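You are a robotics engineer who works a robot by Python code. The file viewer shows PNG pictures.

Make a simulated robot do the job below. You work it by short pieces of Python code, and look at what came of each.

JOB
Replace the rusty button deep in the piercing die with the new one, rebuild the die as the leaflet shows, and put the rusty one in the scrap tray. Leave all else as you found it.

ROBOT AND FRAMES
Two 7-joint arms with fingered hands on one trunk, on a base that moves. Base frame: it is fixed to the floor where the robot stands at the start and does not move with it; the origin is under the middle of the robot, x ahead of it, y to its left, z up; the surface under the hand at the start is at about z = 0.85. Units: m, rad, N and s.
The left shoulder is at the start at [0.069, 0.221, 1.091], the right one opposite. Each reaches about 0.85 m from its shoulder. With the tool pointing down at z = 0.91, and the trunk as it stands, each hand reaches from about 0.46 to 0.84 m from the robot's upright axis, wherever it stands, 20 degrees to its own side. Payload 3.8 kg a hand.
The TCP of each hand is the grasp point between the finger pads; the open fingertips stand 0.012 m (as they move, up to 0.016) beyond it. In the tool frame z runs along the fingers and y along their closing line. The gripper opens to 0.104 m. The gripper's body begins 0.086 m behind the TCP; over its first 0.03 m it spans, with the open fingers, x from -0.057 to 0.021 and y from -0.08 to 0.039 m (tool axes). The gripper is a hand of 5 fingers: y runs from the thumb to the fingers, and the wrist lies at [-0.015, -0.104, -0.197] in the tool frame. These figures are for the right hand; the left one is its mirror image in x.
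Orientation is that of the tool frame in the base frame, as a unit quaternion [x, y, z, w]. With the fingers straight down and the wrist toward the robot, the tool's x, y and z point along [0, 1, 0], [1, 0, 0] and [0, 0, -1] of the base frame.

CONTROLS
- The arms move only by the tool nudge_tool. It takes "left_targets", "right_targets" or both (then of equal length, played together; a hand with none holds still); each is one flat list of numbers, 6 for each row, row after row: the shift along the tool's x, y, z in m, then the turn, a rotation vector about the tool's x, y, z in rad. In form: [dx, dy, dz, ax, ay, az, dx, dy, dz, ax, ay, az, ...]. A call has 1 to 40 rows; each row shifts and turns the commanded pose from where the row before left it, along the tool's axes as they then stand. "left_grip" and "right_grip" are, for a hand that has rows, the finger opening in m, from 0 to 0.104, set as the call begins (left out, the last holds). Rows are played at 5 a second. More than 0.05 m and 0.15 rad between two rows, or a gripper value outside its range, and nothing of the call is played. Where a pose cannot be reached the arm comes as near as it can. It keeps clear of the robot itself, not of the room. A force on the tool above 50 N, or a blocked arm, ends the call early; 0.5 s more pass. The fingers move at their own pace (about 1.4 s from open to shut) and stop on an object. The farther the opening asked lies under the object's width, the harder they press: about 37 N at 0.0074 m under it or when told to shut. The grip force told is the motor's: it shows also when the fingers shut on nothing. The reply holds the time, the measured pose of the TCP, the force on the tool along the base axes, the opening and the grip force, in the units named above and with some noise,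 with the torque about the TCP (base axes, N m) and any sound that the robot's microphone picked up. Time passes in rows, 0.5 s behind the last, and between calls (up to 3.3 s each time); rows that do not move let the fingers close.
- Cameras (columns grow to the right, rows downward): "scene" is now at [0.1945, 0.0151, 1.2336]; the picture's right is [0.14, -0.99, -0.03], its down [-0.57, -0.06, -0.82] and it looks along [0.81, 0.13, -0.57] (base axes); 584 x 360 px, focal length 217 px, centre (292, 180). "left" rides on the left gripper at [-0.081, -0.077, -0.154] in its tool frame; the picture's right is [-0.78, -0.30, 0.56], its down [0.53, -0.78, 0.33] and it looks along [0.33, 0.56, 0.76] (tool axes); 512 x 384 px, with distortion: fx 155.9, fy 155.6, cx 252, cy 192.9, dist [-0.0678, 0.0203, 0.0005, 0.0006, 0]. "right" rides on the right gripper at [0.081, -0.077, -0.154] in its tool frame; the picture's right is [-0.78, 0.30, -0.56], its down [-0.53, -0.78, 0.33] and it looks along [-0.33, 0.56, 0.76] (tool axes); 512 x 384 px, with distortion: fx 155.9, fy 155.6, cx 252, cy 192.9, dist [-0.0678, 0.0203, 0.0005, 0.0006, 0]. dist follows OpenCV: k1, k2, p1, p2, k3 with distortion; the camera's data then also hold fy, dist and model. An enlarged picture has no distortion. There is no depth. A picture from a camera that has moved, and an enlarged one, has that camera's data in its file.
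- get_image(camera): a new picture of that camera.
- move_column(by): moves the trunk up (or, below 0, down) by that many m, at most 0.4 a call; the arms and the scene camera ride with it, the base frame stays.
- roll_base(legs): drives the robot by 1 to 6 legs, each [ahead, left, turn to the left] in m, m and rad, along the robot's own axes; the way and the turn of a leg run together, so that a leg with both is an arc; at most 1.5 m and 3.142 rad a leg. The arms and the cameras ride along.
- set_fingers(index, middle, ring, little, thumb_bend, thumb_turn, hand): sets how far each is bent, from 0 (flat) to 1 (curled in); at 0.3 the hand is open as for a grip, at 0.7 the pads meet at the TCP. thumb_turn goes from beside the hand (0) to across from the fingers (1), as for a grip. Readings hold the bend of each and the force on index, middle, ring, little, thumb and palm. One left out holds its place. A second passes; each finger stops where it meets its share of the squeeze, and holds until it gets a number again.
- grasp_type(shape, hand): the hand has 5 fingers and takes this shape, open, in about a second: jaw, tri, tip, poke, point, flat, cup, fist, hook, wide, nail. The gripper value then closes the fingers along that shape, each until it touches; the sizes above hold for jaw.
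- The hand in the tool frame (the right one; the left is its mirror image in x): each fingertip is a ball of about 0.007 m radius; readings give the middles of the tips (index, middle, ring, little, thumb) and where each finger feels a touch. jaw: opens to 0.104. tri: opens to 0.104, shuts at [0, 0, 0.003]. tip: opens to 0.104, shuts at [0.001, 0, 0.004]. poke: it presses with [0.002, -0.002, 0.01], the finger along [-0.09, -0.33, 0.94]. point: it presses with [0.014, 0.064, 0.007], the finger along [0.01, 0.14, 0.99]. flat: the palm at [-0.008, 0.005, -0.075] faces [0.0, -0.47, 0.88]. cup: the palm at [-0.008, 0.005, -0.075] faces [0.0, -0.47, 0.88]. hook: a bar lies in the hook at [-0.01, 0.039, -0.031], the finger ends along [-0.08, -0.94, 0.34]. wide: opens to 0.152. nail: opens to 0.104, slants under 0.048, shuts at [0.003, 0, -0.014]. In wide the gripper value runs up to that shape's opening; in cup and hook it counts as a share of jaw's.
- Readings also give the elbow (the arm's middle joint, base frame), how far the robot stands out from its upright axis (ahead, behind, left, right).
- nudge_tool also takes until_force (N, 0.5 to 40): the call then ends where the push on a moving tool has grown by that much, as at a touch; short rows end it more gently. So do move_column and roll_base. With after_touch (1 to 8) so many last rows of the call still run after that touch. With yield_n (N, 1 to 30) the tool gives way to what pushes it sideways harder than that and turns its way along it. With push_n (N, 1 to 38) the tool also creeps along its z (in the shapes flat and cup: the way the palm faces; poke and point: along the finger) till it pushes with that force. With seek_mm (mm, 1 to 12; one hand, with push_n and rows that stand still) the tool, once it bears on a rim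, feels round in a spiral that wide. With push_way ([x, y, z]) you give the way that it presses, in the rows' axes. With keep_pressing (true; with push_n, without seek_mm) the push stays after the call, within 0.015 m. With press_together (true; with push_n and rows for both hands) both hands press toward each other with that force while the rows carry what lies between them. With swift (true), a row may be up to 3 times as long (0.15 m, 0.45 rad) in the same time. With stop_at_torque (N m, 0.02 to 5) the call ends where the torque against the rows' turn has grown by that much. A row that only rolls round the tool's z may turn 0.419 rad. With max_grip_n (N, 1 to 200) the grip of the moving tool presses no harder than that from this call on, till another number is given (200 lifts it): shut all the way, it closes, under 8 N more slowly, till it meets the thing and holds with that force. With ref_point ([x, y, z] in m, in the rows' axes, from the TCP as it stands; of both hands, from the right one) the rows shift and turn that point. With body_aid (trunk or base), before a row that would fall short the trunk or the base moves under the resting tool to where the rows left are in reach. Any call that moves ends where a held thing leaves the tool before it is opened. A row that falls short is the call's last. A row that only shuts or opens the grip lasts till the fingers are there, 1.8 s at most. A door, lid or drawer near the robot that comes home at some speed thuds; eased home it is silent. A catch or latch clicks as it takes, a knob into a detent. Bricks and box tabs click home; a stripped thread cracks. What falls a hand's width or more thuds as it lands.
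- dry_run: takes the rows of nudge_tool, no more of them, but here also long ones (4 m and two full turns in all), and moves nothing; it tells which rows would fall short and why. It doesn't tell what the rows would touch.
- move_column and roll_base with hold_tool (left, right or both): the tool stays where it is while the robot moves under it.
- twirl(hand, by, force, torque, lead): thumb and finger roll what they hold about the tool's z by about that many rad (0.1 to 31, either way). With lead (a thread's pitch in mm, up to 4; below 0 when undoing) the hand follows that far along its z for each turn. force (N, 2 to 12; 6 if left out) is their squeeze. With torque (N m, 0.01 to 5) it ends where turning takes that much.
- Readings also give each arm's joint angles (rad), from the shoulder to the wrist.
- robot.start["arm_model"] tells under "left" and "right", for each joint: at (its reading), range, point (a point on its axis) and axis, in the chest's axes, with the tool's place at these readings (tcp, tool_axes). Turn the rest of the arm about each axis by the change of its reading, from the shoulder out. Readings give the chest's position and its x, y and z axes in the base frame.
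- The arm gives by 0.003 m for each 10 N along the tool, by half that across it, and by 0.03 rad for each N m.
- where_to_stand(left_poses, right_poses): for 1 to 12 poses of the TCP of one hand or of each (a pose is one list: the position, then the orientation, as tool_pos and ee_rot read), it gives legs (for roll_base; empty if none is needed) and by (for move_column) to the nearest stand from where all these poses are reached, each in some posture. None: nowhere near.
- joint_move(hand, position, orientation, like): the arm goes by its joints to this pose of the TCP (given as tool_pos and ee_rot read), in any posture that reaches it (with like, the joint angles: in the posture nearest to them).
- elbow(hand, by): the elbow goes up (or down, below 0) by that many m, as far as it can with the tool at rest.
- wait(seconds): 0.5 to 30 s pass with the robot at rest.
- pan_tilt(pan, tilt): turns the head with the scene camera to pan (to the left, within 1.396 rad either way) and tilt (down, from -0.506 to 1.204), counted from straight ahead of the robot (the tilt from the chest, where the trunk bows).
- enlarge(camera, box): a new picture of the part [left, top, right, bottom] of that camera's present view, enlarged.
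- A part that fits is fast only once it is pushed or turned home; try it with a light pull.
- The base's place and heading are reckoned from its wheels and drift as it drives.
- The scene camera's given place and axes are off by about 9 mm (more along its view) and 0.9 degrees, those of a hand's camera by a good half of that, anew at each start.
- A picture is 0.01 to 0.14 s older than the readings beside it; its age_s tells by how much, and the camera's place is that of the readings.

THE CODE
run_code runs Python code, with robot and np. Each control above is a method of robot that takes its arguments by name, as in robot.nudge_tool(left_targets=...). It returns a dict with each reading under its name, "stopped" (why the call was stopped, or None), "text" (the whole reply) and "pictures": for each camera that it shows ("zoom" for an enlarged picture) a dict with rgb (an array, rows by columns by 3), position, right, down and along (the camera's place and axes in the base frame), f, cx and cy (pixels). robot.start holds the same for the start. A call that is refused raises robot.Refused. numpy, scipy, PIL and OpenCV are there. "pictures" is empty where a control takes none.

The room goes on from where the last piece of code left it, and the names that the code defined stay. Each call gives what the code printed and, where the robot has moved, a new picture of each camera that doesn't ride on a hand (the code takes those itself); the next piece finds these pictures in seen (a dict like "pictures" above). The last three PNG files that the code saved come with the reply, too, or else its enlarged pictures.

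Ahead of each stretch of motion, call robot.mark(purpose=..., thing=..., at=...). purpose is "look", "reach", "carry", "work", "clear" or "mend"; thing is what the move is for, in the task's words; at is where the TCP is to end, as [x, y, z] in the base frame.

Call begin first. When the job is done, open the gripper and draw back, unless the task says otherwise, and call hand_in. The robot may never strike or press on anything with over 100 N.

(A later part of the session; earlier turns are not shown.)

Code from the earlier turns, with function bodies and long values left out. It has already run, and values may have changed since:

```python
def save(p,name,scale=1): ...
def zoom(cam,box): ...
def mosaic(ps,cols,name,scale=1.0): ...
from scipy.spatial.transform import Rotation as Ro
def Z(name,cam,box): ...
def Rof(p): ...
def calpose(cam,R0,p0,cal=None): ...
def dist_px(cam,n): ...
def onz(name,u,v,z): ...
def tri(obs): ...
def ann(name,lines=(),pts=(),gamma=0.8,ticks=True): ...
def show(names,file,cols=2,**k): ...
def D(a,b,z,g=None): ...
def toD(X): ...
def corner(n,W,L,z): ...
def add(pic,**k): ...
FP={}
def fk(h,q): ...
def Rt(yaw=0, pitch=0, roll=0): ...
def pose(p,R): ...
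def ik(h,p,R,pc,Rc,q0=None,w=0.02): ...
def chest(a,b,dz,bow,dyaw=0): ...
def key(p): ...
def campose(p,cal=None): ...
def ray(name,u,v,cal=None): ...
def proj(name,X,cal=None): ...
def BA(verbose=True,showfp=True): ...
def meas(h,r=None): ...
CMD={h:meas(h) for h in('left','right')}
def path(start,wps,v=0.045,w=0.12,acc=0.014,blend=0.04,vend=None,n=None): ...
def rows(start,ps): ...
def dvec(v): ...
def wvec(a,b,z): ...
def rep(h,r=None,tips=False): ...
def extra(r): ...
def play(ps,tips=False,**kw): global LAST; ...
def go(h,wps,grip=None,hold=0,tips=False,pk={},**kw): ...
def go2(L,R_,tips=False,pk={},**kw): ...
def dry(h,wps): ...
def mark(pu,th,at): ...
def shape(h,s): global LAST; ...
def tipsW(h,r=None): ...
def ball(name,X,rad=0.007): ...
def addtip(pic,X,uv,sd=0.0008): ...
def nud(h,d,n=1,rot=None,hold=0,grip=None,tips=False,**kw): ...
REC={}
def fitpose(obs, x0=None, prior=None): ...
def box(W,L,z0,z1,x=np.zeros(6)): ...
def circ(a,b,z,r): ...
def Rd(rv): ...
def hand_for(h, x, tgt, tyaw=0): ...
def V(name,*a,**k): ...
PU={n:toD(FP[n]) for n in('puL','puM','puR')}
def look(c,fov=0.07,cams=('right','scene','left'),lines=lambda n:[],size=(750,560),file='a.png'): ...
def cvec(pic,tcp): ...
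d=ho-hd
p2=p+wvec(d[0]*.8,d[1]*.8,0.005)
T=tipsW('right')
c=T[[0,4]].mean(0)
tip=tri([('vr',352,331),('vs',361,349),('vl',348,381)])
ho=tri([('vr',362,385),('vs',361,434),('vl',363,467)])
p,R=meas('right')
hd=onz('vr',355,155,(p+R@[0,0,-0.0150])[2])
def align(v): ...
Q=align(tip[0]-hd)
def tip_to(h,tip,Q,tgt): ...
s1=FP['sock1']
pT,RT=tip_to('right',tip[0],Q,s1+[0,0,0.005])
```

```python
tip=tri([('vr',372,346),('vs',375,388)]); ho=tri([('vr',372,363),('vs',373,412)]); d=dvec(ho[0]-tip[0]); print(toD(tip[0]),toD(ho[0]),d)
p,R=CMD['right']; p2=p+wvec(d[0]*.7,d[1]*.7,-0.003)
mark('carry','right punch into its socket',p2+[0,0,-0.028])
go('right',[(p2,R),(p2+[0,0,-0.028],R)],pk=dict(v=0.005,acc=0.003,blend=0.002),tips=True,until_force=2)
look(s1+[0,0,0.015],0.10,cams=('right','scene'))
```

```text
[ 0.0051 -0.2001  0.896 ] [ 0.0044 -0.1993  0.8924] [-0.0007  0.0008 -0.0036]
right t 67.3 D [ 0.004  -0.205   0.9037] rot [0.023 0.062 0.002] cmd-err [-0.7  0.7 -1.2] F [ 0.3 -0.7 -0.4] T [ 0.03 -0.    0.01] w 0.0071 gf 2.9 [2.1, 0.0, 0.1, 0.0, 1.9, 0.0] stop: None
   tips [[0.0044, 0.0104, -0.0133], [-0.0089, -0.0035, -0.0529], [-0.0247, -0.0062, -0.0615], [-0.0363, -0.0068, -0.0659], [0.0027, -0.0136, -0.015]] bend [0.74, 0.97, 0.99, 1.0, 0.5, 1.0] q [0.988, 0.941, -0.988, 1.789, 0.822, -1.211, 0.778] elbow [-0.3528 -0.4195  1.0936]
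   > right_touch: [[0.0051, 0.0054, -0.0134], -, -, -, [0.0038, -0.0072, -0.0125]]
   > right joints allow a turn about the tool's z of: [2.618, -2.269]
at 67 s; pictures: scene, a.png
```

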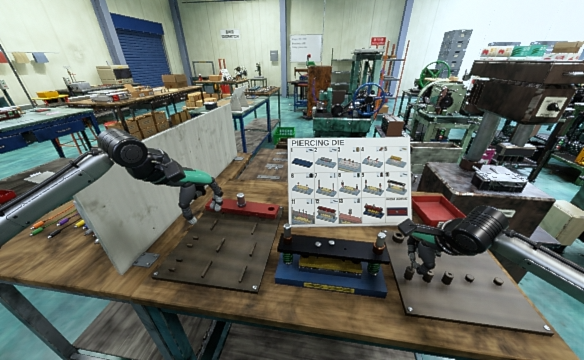

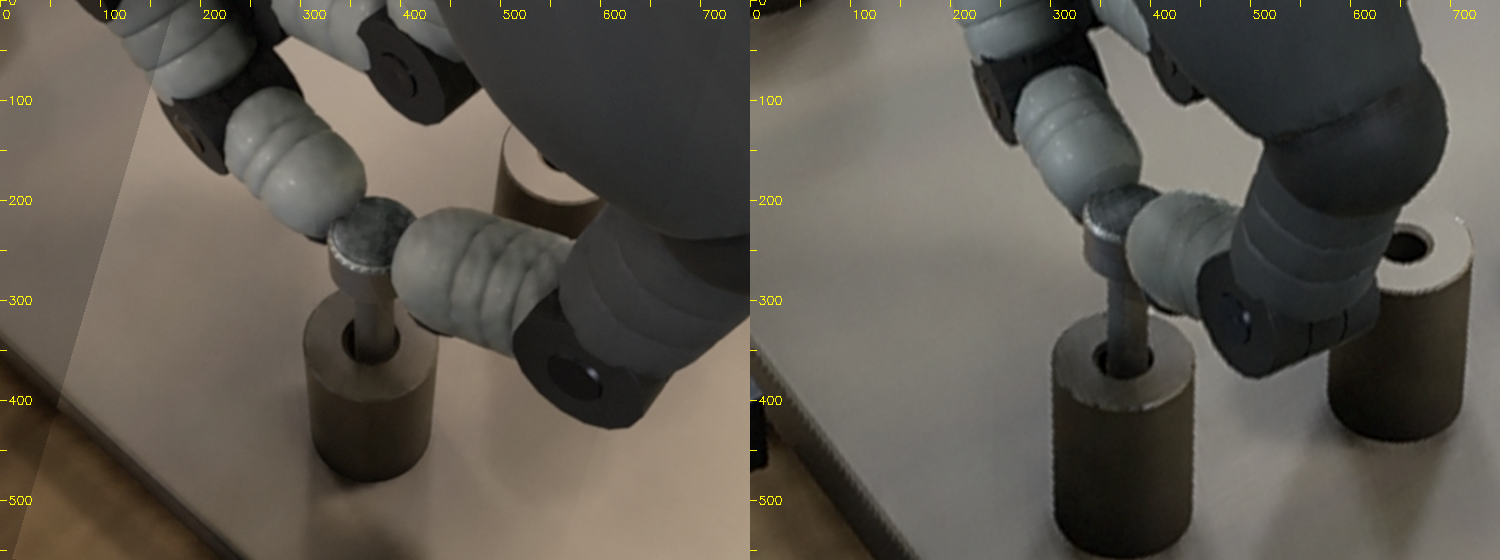

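```python
REC['sock_place']=meas('right')
def release(h,thing,w,dz=-0.001):
    mark('clear',thing,CMD[h][0]+[0,0,dz]); return nud(h,(0,0,dz),1,hold=1,grip=w)
def to_punch(n,name):
    a,b,_=PU[n]; t=D(a-0.001,b-0.004,0.9412)
    mark('reach',name,t); p,R=CMD['right']
    go('right',[(p+[0,0,0.07],R),(D(a-0.005,-0.12,1.035),Rt()),(t+[0,0,0.07],Rt()),(t+[0,0,0.02],Rt()),(t,Rt())],pk=dict(v=0.04,acc=0.012,vend=0.004,blend=0.035))
    look(D(a,b,0.953),0.06)
release('right','right punch',0.024)
to_punch('puM','middle punch')
```

```text
right t 68.2 D [ 0.0045 -0.2062  0.9038] rot [0.023 0.062 0.   ] cmd-err [-0.2 -0.5 -0.1] F [-0.3  1.   0.1] T [0.   0.03 0.  ] w 0.0166 gf 0.1 [0.0, 0.0, 0.0, 0.0, 0.0, 0.0] stop: None
   > right joints allow a turn about the tool's z of: [2.618, -2.269]
right t 71.8 D [ 0.0036 -0.0026  0.9405] rot [-0.003 -0.    -0.001] cmd-err [-0.5  1.3 -0.7] F [ 0.   0.3 -0.3] T [ 0.   -0.04  0.01] w 0.0241 gf 0.0 [0.0, 0.1, 0.0, 0.0, 0.1, 0.1] stop: None
   > right joints allow a turn about the tool's z of: [1.92, -2.269]
at 72 s; pictures: scene, a.png
```

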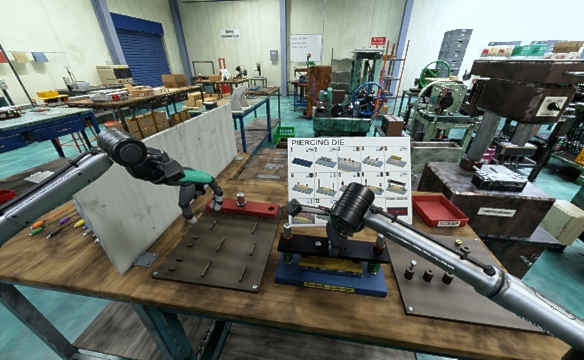

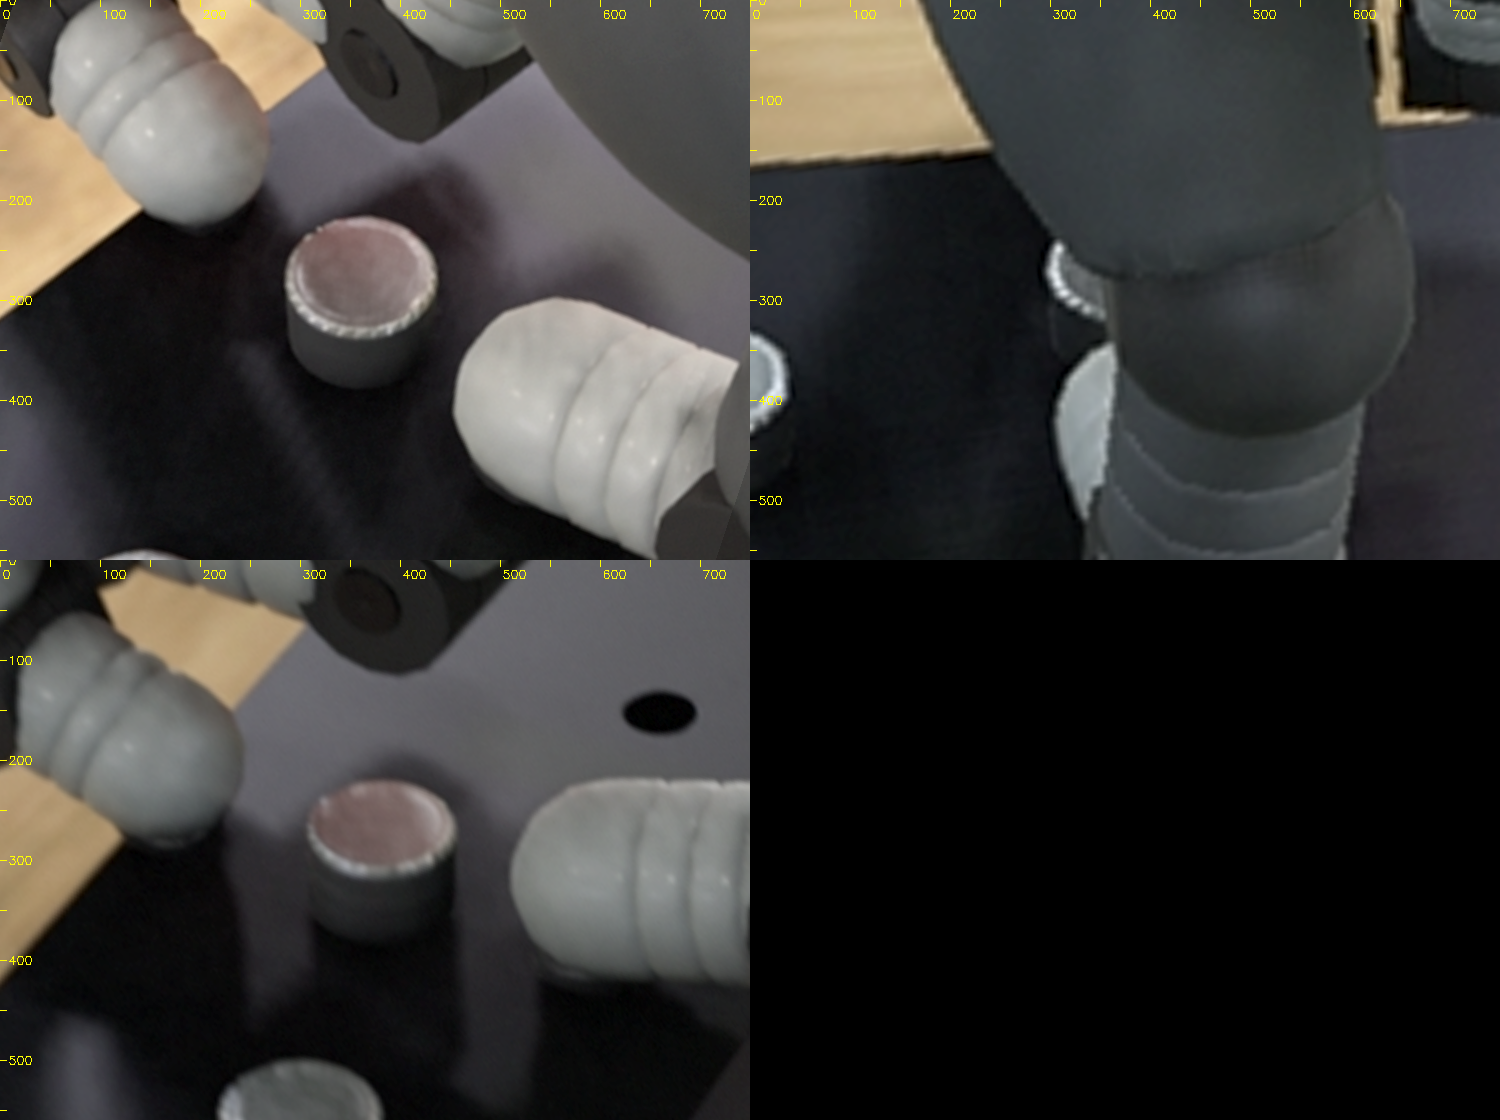

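```python
def pinch_off(ir,il,tr_,tl,hr,hl):
    ti=tri([('vr',)+ir,('vl',)+il])[0]; tt=tri([('vr',)+tr_,('vl',)+tl])[0]; hd=tri([('vr',)+hr,('vl',)+hl])[0]
    d=dvec(hd-(ti+tt)/2); print('head - pinch',d); return d
d=pinch_off((186,146),(158,203),(552,398),(610,318),(361,272),(381,264))
def take_punch(name,d):
    mark('reach',name,CMD['right'][0])
    nud('right',(d[0]*.8,d[1]*.8,-0.0005),1,hold=4,grip=0.0,max_grip_n=5,push_n=2)
    mark('carry',name,CMD['right'][0]+[0,0,0.064]); p,R=CMD['right']
    go('right',[(p+[0,0,0.064],R)],pk=dict(v=0.008,acc=0.004))
    look(tipsW('right')[[0,4]].mean(0)-[0,0,0.035],0.12)
take_punch('middle punch',d)
```

```text
head - pinch [-0.0004  0.0004 -0.0001]
right t 74.4 D [ 0.0033 -0.0032  0.9406] rot [-0.004 -0.002 -0.001] cmd-err [-0.5  0.4 -0.1] F [2.7 0.5 3.2] T [-0.01 -0.01  0.03] w 0.0068 gf 4.8 [8.3, 0.0, 0.1, 0.0, 3.8, 0.0] stop: None
   > left_mean force: [-0.14, -0.02, 0.17]
   > right_mean force: [2.31, -0.53, 2.27]
   > right_touch: [[0.0039, 0.0063, -0.0096], -, -, -, [0.0026, -0.0072, -0.0139]]
   > right joints allow a turn about the tool's z of: [1.92, -2.443]
right t 76.5 D [ 0.0029 -0.0028  1.004 ] rot [-0.003 -0.    -0.001] cmd-err [-0.3  0.4 -0.6] F [ 0.1 -0.2 -0.6] T [0.01 0.01 0.01] w 0.0047 gf 5.2 [4.0, 0.0, 0.1, 0.1, 4.1, 0.1] stop: None
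   > right_touch: [[0.0041, 0.0027, -0.0068], -, -, -, [0.0038, -0.0079, -0.0085]]
   > right joints allow a turn about the tool's z of: [1.92, -2.443]
at 77 s; pictures: scene, a.png
```

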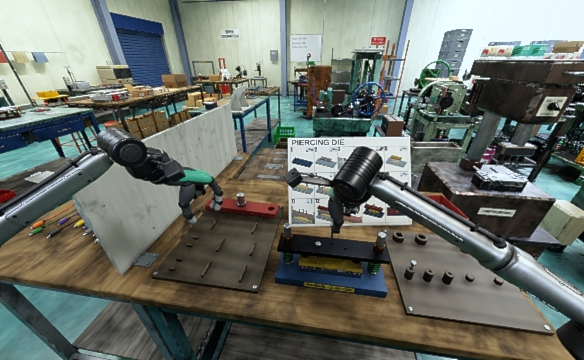

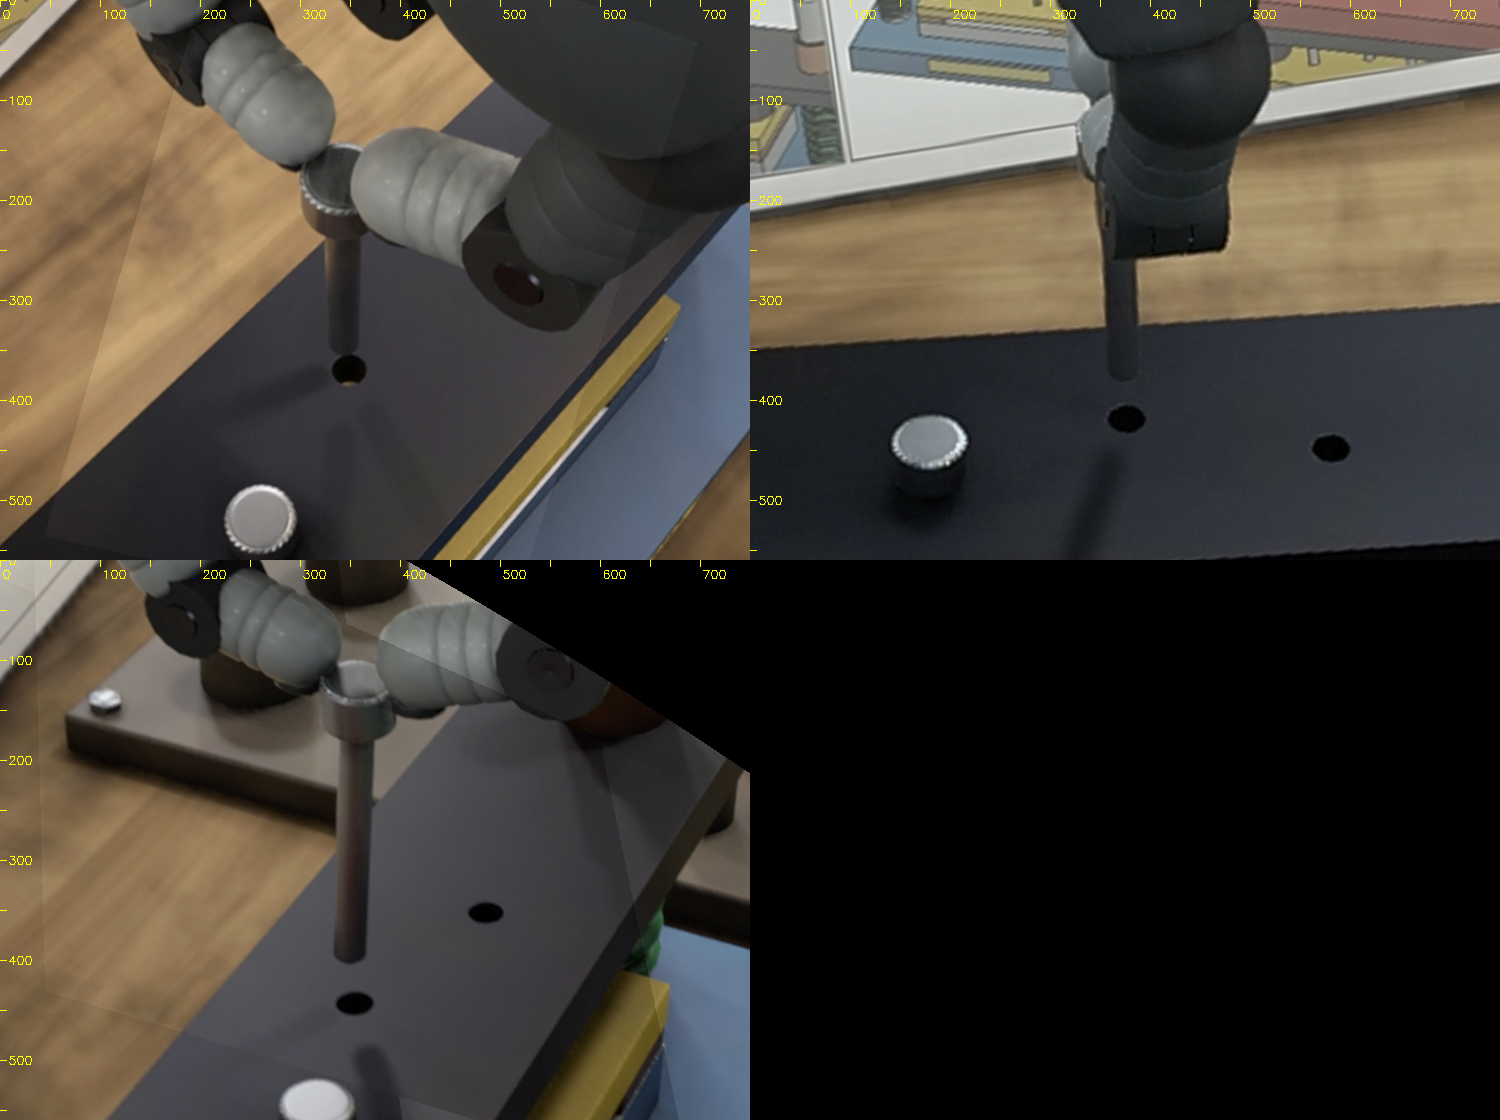

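```python
tip=tri([('vr',343,341),('vs',373,368),('vl',350,393)]); ho=tri([('vr',349,370),('vs',376,418),('vl',354,443)]); d=dvec(ho[0]-tip[0]); print(d,toD(ho[0]),toD(tri([('vs',581,448),('vl',486,352)])[0]))
p,R=CMD['right']; p2=p+wvec(d[0],d[1],-0.005)
mark('mend','middle punch',p2+[0,0,-0.012])
go('right',[(p2,R),(p2+[0,0,-0.012],R)],pk=dict(v=0.003,acc=0.002,blend=0.002),tips=True)
look(tipsW('right')[[0,4]].mean(0)-[0,0,0.025],0.10)
```

```text
[-0.0007 -0.0004 -0.011 ] [0.0047 0.0011 0.9471] [-0.0055 -0.0331  0.9471]
right t 78.2 D [ 0.001  -0.0042  0.9865] rot [-0.003 -0.    -0.001] cmd-err [-1.6 -0.6 -1.1] F [ 0.3 -0.   0.1] T [-0.02 -0.02 -0.03] w 0.0047 gf 5.2 [4.2, 0.0, 0.0, 0.0, 4.0, 0.0] stop: None
   tips [[0.0041, 0.008, -0.0124], [-0.0098, -0.0028, -0.0572], [-0.0253, -0.0054, -0.0634], [-0.0373, -0.0061, -0.0706], [0.0029, -0.0133, -0.0147]] bend [0.75, 1.0, 1.0, 1.0, 0.5, 1.0] q [1.234, 0.424, -1.107, 1.728, 0.627, -1.59, 1.054] elbow [-0.2551 -0.2944  1.0916]
   > right_touch: [[0.0041, 0.0032, -0.0079], -, -, -, [0.0036, -0.0092, -0.0086]]
   > right joints allow a turn about the tool's z of: [1.92, -2.443]
at 78 s; pictures: scene, a.png
```

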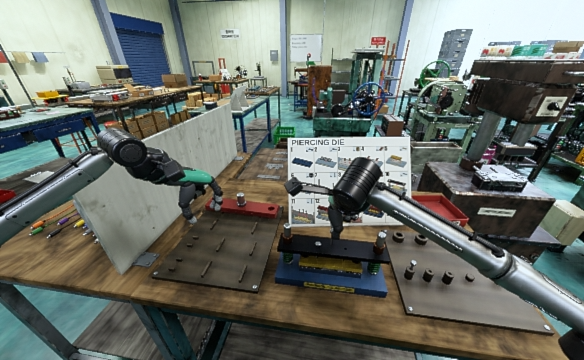

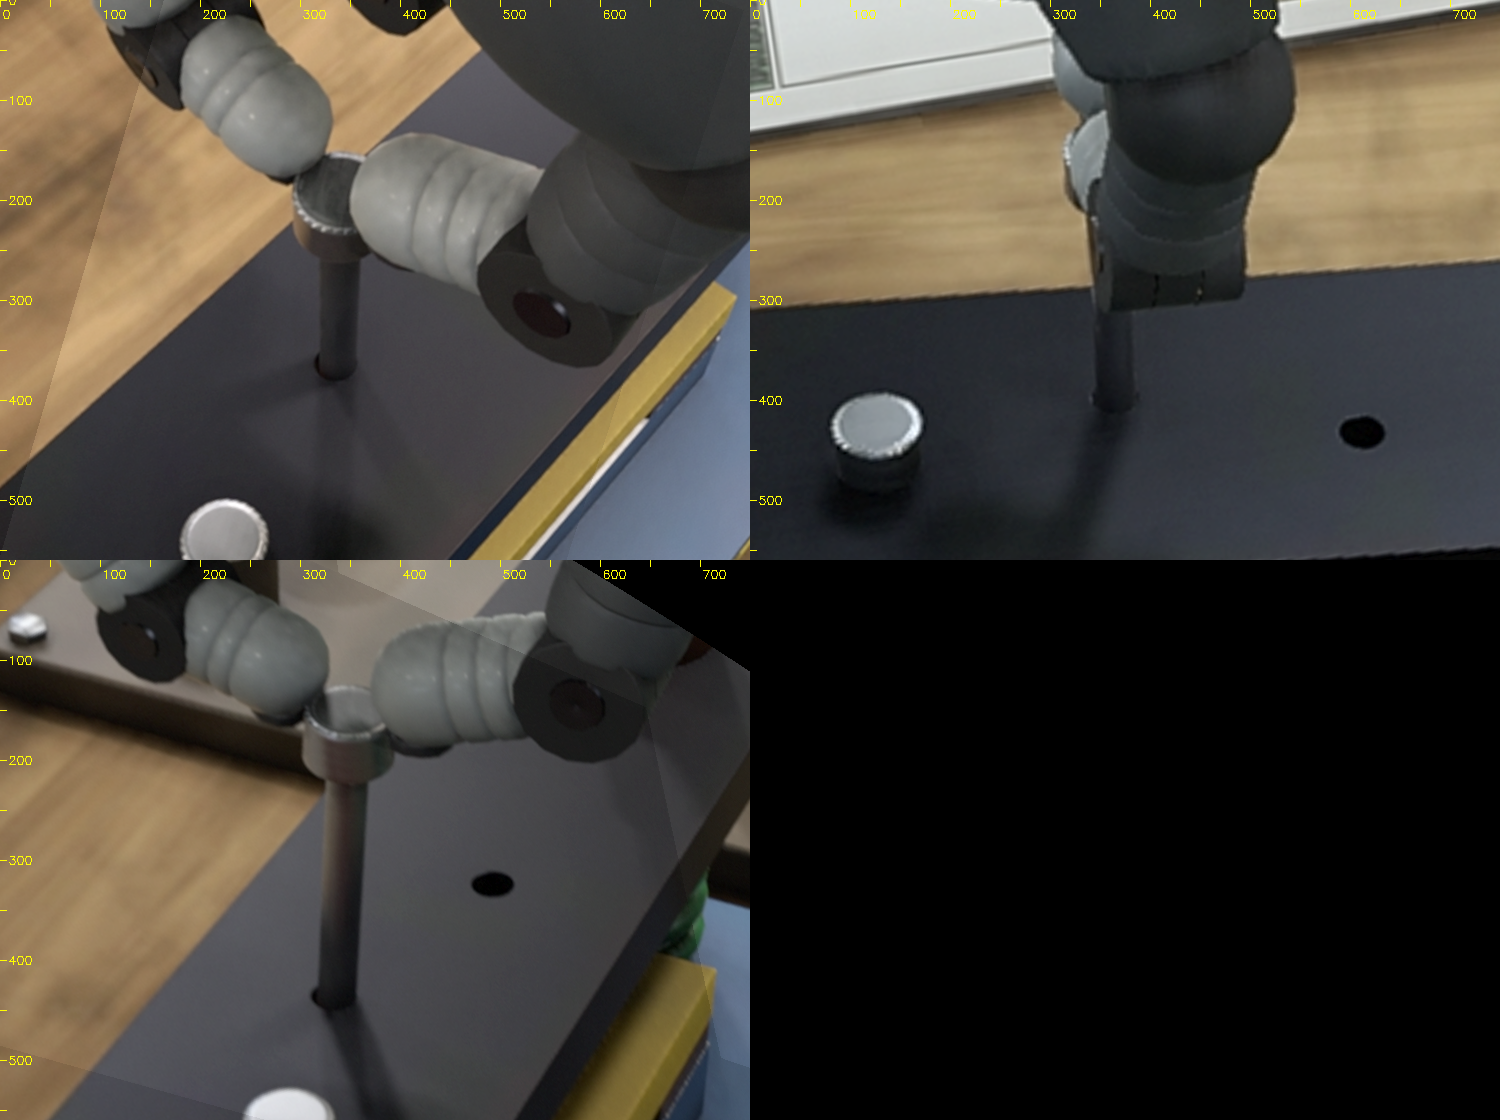

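```python
p,R=CMD['right']; p2=p+wvec(0.0013,0.0003,-0.006)
mark('mend','middle punch',p2+[0,0,-0.032])
go('right',[(p2,R),(p2+[0,0,-0.032],R)],pk=dict(v=0.005,acc=0.003,blend=0.003),until_force=2.5)
look(D(*PU['puM']),0.06)
```

```text
right t 80.6 D [ 0.0038 -0.0029  0.9531] rot [-0.003 -0.    -0.001] cmd-err [-0.1  0.4  3.5] F [ 0.8 -0.5 -0.2] T [ 0.01 -0.02 -0.04] w 0.0054 gf 4.9 [5.1, 0.1, 0.0, 0.0, 4.2, 0.0] stop: stopped in row 9 (right hand): the force on the tool changed by as much as was asked; the commanded pose now lies on the row's line, as far along as the tool got
   > right_touch: [[0.0041, 0.0041, -0.0068], -, -, -, [0.0024, -0.0082, -0.0081]]
   > right joints allow a turn about the tool's z of: [1.92, -2.443]
   > stopped in row 9 (right hand): the force on the tool changed by as much as was asked; the commanded pose now lies on the row's line, as far along as the tool got
at 81 s; pictures: scene, a.png
```

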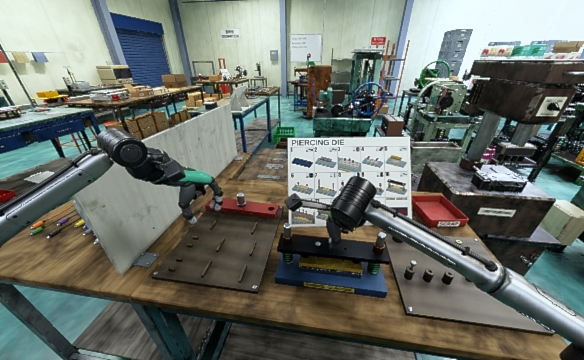

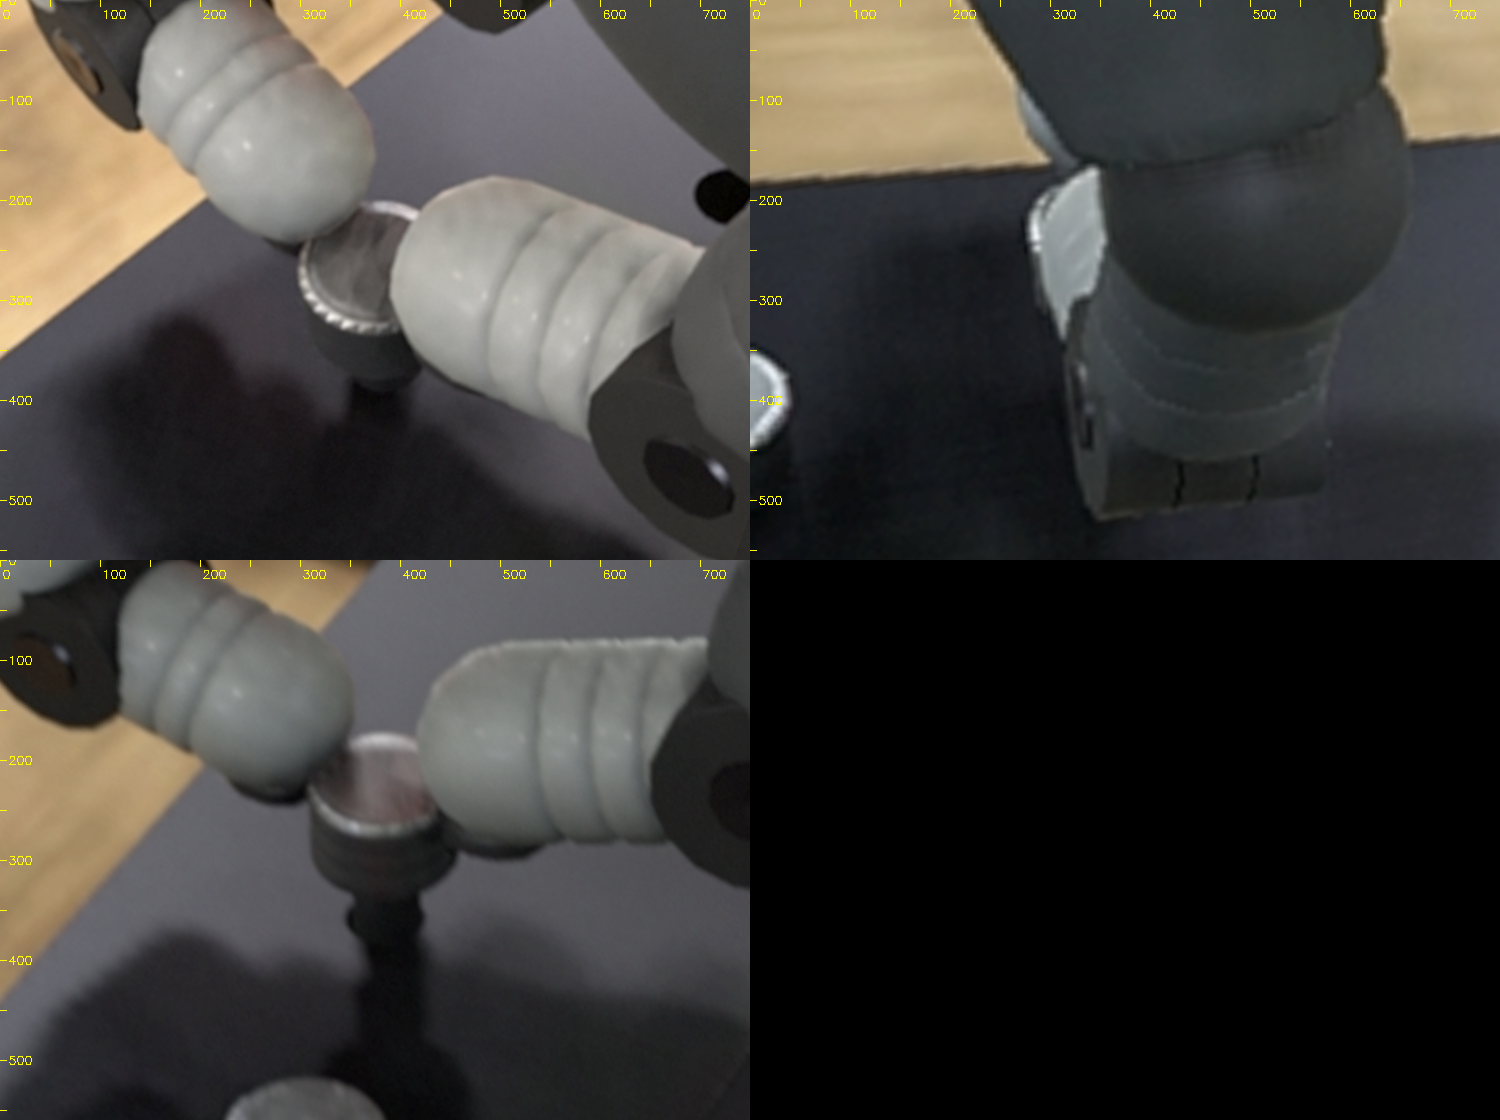

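```python
mark('mend','middle punch',CMD['right'][0])
nud('right',(0,0,0),1,hold=1,grip=0.024)
look(D(*PU['puM']),0.06)
```

```text
right t 82.4 D [ 0.0036 -0.0026  0.9533] rot [-0.003 -0.    -0.001] cmd-err [-0.2  0.4  0.2] F [-0.1  0.5 -0.5] T [-0.02 -0.03 -0.01] w 0.0242 gf 0.0 [0.0, 0.0, 0.1, 0.0, 0.0, 0.0] stop: None
   > left_mean force: [0.43, -0.11, 0.21]
   > right_mean force: [0.22, -0.29, -0.14]
   > right joints allow a turn about the tool's z of: [1.92, -2.443]
at 82 s; pictures: scene, a.png
```

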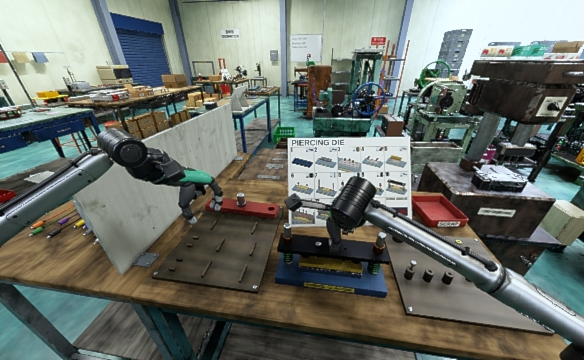

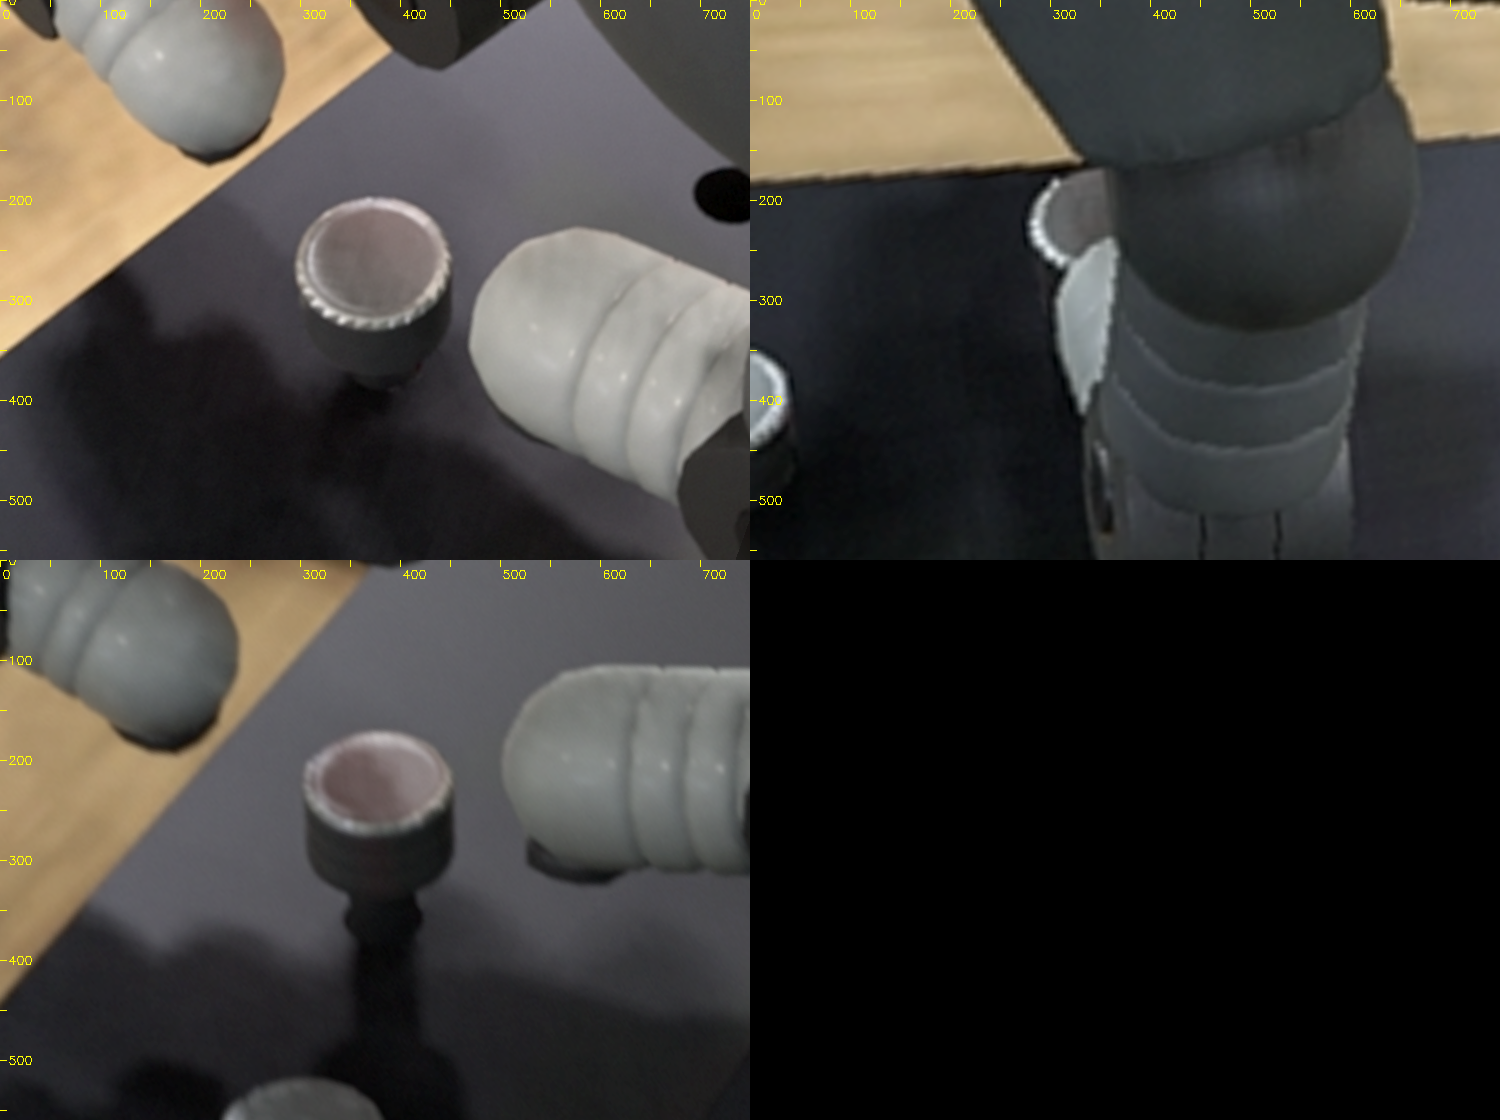

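```python
hd=toD(tri([('vr',374,258),('vl',379,217)])[0]); print(hd)
mark('mend','middle punch',CMD['right'][0]+[0,0,-0.0098])
nud('right',(0.0003,0,-0.0098),3)
nud('right',(0,0,0),1,hold=3,grip=0.0,max_grip_n=4)
mark('carry','middle punch',CMD['right'][0]+[0,0,0.055]); p,R=CMD['right']
go('right',[(p+[0,0,0.055],R)],pk=dict(v=0.008,acc=0.004))
look(tipsW('right')[[0,4]].mean(0)-[0,0,0.03],0.12)
```

```text
[0.0027 0.0032 0.9636]
right t 83.3 D [ 0.0039 -0.0024  0.943 ] rot [-0.003 -0.    -0.001] cmd-err [-0.3  0.5 -0.3] F [-0.6 -0.6 -1. ] T [ 0.03 -0.   -0.03] w 0.0242 gf 0.0 [0.0, 0.1, 0.1, 0.0, 0.1, 0.1] stop: None
   > right joints allow a turn about the tool's z of: [1.92, -2.269]
right t 85.3 D [ 0.0037 -0.0021  0.943 ] rot [-0.003 -0.    -0.001] cmd-err [-0.4  0.8 -0.3] F [0.2 0.4 0. ] T [-0.04 -0.02  0.  ] w 0.008 gf 3.7 [3.6, 0.0, 0.0, 0.0, 3.4, 0.1] stop: None
   > left_mean force: [-0.12, 0.0, 0.03]
   > right_mean force: [-0.11, -0.05, 0.11]
   > right_touch: [[0.0022, 0.0051, -0.0147], -, -, -, [0.0023, -0.0068, -0.0153]]
   > right joints allow a turn about the tool's z of: [1.92, -2.269]
right t 87.2 D [ 0.0026 -0.0017  0.997 ] rot [-0.003 -0.    -0.001] cmd-err [-1.5  1.3 -1.3] F [ 1.1  0.4 -0.4] T [ 0.02 -0.04  0.02] w 0.0079 gf 4.5 [3.4, 0.1, 0.1, 0.1, 3.4, 0.0] stop: None
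   > right_touch: [[0.0027, 0.0044, -0.014], -, -, -, [0.0029, -0.0074, -0.0157]]
   > right joints allow a turn about the tool's z of: [1.92, -2.443]
at 87 s; pictures: scene, a.png
```

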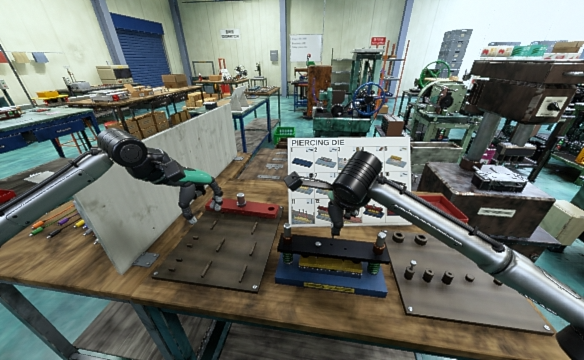

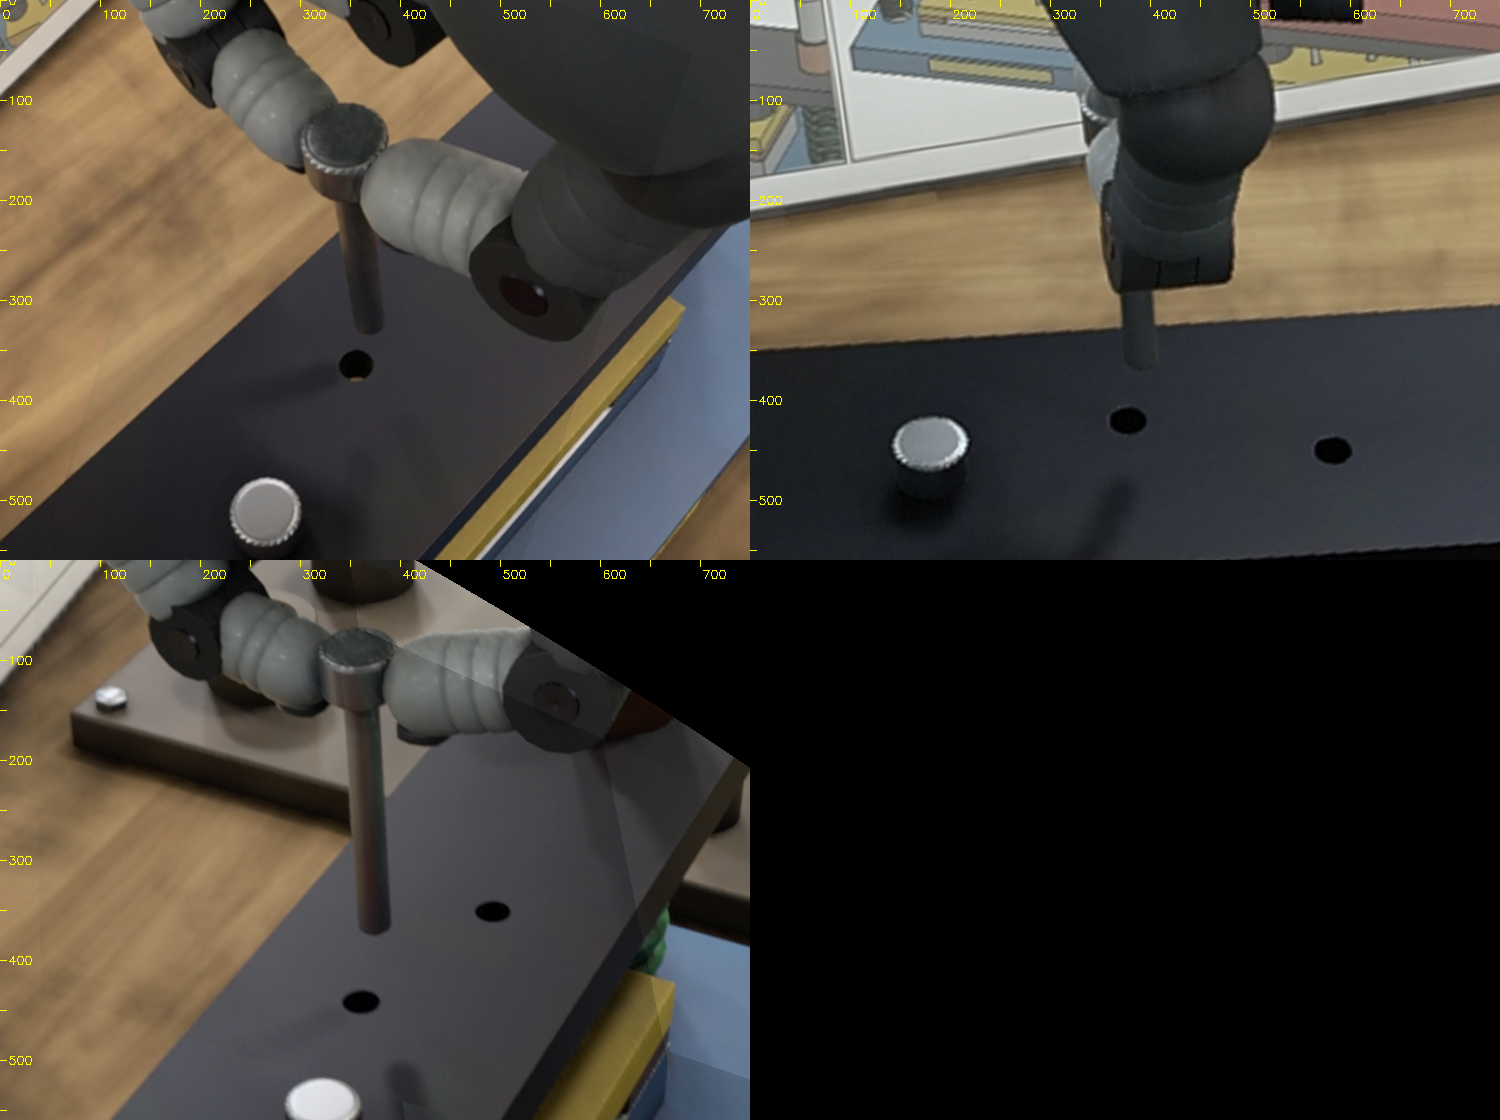

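```python
def carry_punch(name,tipobs,hd,sock):
    tip=tri(tipobs); print('tip',toD(tip[0]),tip[1],'len',np.linalg.norm(hd-tip[0]))
    Q=align(tip[0]-hd); print('lean',dvec(Ro.from_matrix(Q).as_rotvec()))
    s=FP[sock]; pT,RT=tip_to('right',tip[0],Q,s+[0,0,0.005]); CMD['right']=meas('right')
    mark('carry',name+' to its socket',pT)
    go('right',[(D(-0.045,-0.10,1.025),RT),(pT+wvec(-0.01,0.01,0.065),RT),(pT+[0,0,0.02],RT),(pT,RT)],pk=dict(v=0.03,acc=0.008,vend=0.005,blend=0.035))
    look(s+[0,0,0.025],0.10,cams=('right','scene'))
hd=tri([('vr',344,136),('vl',356,89)])[0]; p,R=meas('right'); print(R.T@(hd-p))
carry_punch('middle punch',[('vr',370,321),('vs',391,357),('vl',374,364)],hd,'sock2')
```

```text
[ 0.0049  0.0012 -0.0212]
tip [ 0.0033 -0.0016  0.9627] [0.0009 0.0003 0.0007] len 0.055760361792307526
lean [ 0.0882 -0.0085  0.    ]
right t 90.6 D [ 0.0057 -0.2498  0.9298] rot [ 0.089 -0.011  0.   ] cmd-err [ 1.6 -1.4 -0.3] F [-0.3  0.4 -0.1] T [0.   0.   0.03] w 0.0078 gf 3.5 [3.4, 0.1, 0.0, 0.0, 3.3, 0.0] stop: None
   > right_touch: [[0.0026, 0.0047, -0.0135], -, -, -, [0.003, -0.0075, -0.0149]]
   > right joints allow a turn about the tool's z of: [2.967, -2.443]
at 91 s; pictures: scene, a.png
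```

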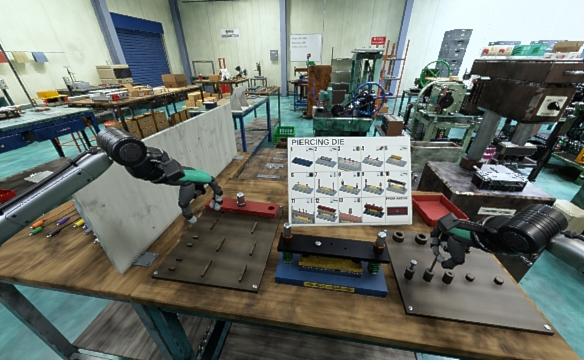

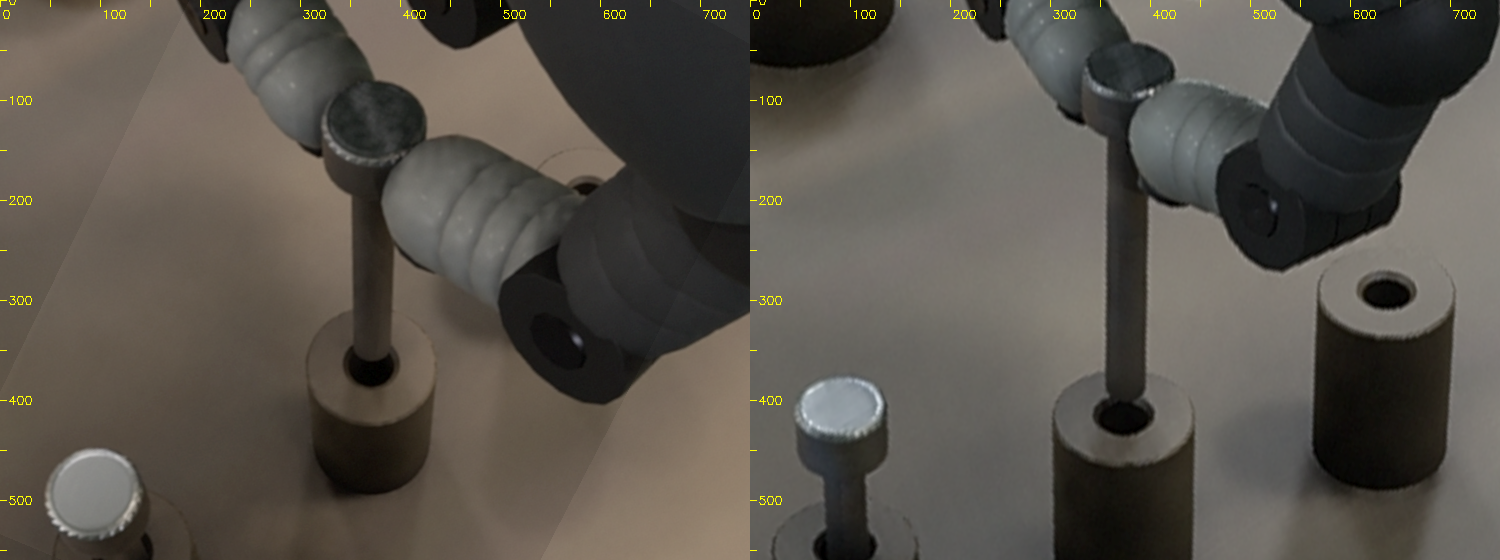

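```python
def insert_sock(name,tipobs,hoobs):
    tip=tri(tipobs); ho=tri(hoobs); d=dvec(ho[0]-tip[0]); print(d)
    p,R=CMD['right']; p2=p+wvec(d[0]*.7,d[1]*.7,-0.003)
    mark('carry',name+' into its socket',p2+[0,0,-0.028])
    return go('right',[(p2,R),(p2+[0,0,-0.028],R)],pk=dict(v=0.005,acc=0.003,blend=0.002),until_force=2)
r=insert_sock('middle punch',[('vr',371,345),('vs',375,390)],[('vr',371,365),('vs',374,415)])
if not r['stopped']:
    release('right','middle punch',0.024)
    a,b,_=PU['puL']; Rp=Rd((0,-0.05,0))@Rt(); t=D(a-0.0002,b-0.0035,0.9412)
    mark('reach','left punch',t); p,R=CMD['right']
    go('right',[(p+[0,0,0.07],R),(D(a-0.005,-0.12,1.035),Rp),(t+[0,0,0.07],Rp),(t+[0,0,0.02],Rp),(t,Rp)],pk=dict(v=0.04,acc=0.012,vend=0.004,blend=0.035))
    look(D(a,b,0.953),0.06)
```

```text
[-0.0014  0.0012 -0.003 ]
right t 92.6 D [ 0.0053 -0.2482  0.9007] rot [ 0.089 -0.011  0.   ] cmd-err [ 2.1 -0.5  1.6] F [ 0.3 -1.  -0.3] T [-0.   -0.03 -0.02] w 0.0074 gf 4.2 [3.3, 0.1, 0.0, 0.0, 3.5, 0.0] stop: None
   > right_touch: [[0.0024, 0.0034, -0.0139], -, -, -, [0.0027, -0.0075, -0.0143]]
   > right joints allow a turn about the tool's z of: [2.793, -2.269]
right t 93.5 D [ 0.0055 -0.2481  0.9002] rot [ 0.089 -0.011  0.   ] cmd-err [ 2.3 -0.5  2.1] F [ 0.3 -0.7 -0.2] T [-0.   -0.02 -0.04] w 0.0173 gf 0.0 [0.1, 0.0, 0.1, 0.0, 0.0, 0.0] stop: None
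   > right joints allow a turn about the tool's z of: [2.793, -2.269]
right t 97.6 D [-0.0028  0.0282  0.9406] rot [ 0.004 -0.048 -0.006] cmd-err [ 2.2 -1.6 -0.6] F [-0.1 -0.   0. ] T [ 0.   -0.01  0.  ] w 0.0236 gf 0.0 [0.1, 0.0, 0.0, 0.1, 0.0, 0.0] stop: None
   > right joints allow a turn about the tool's z of: [1.92, -2.443]
at 98 s; pictures: scene, a.png
```

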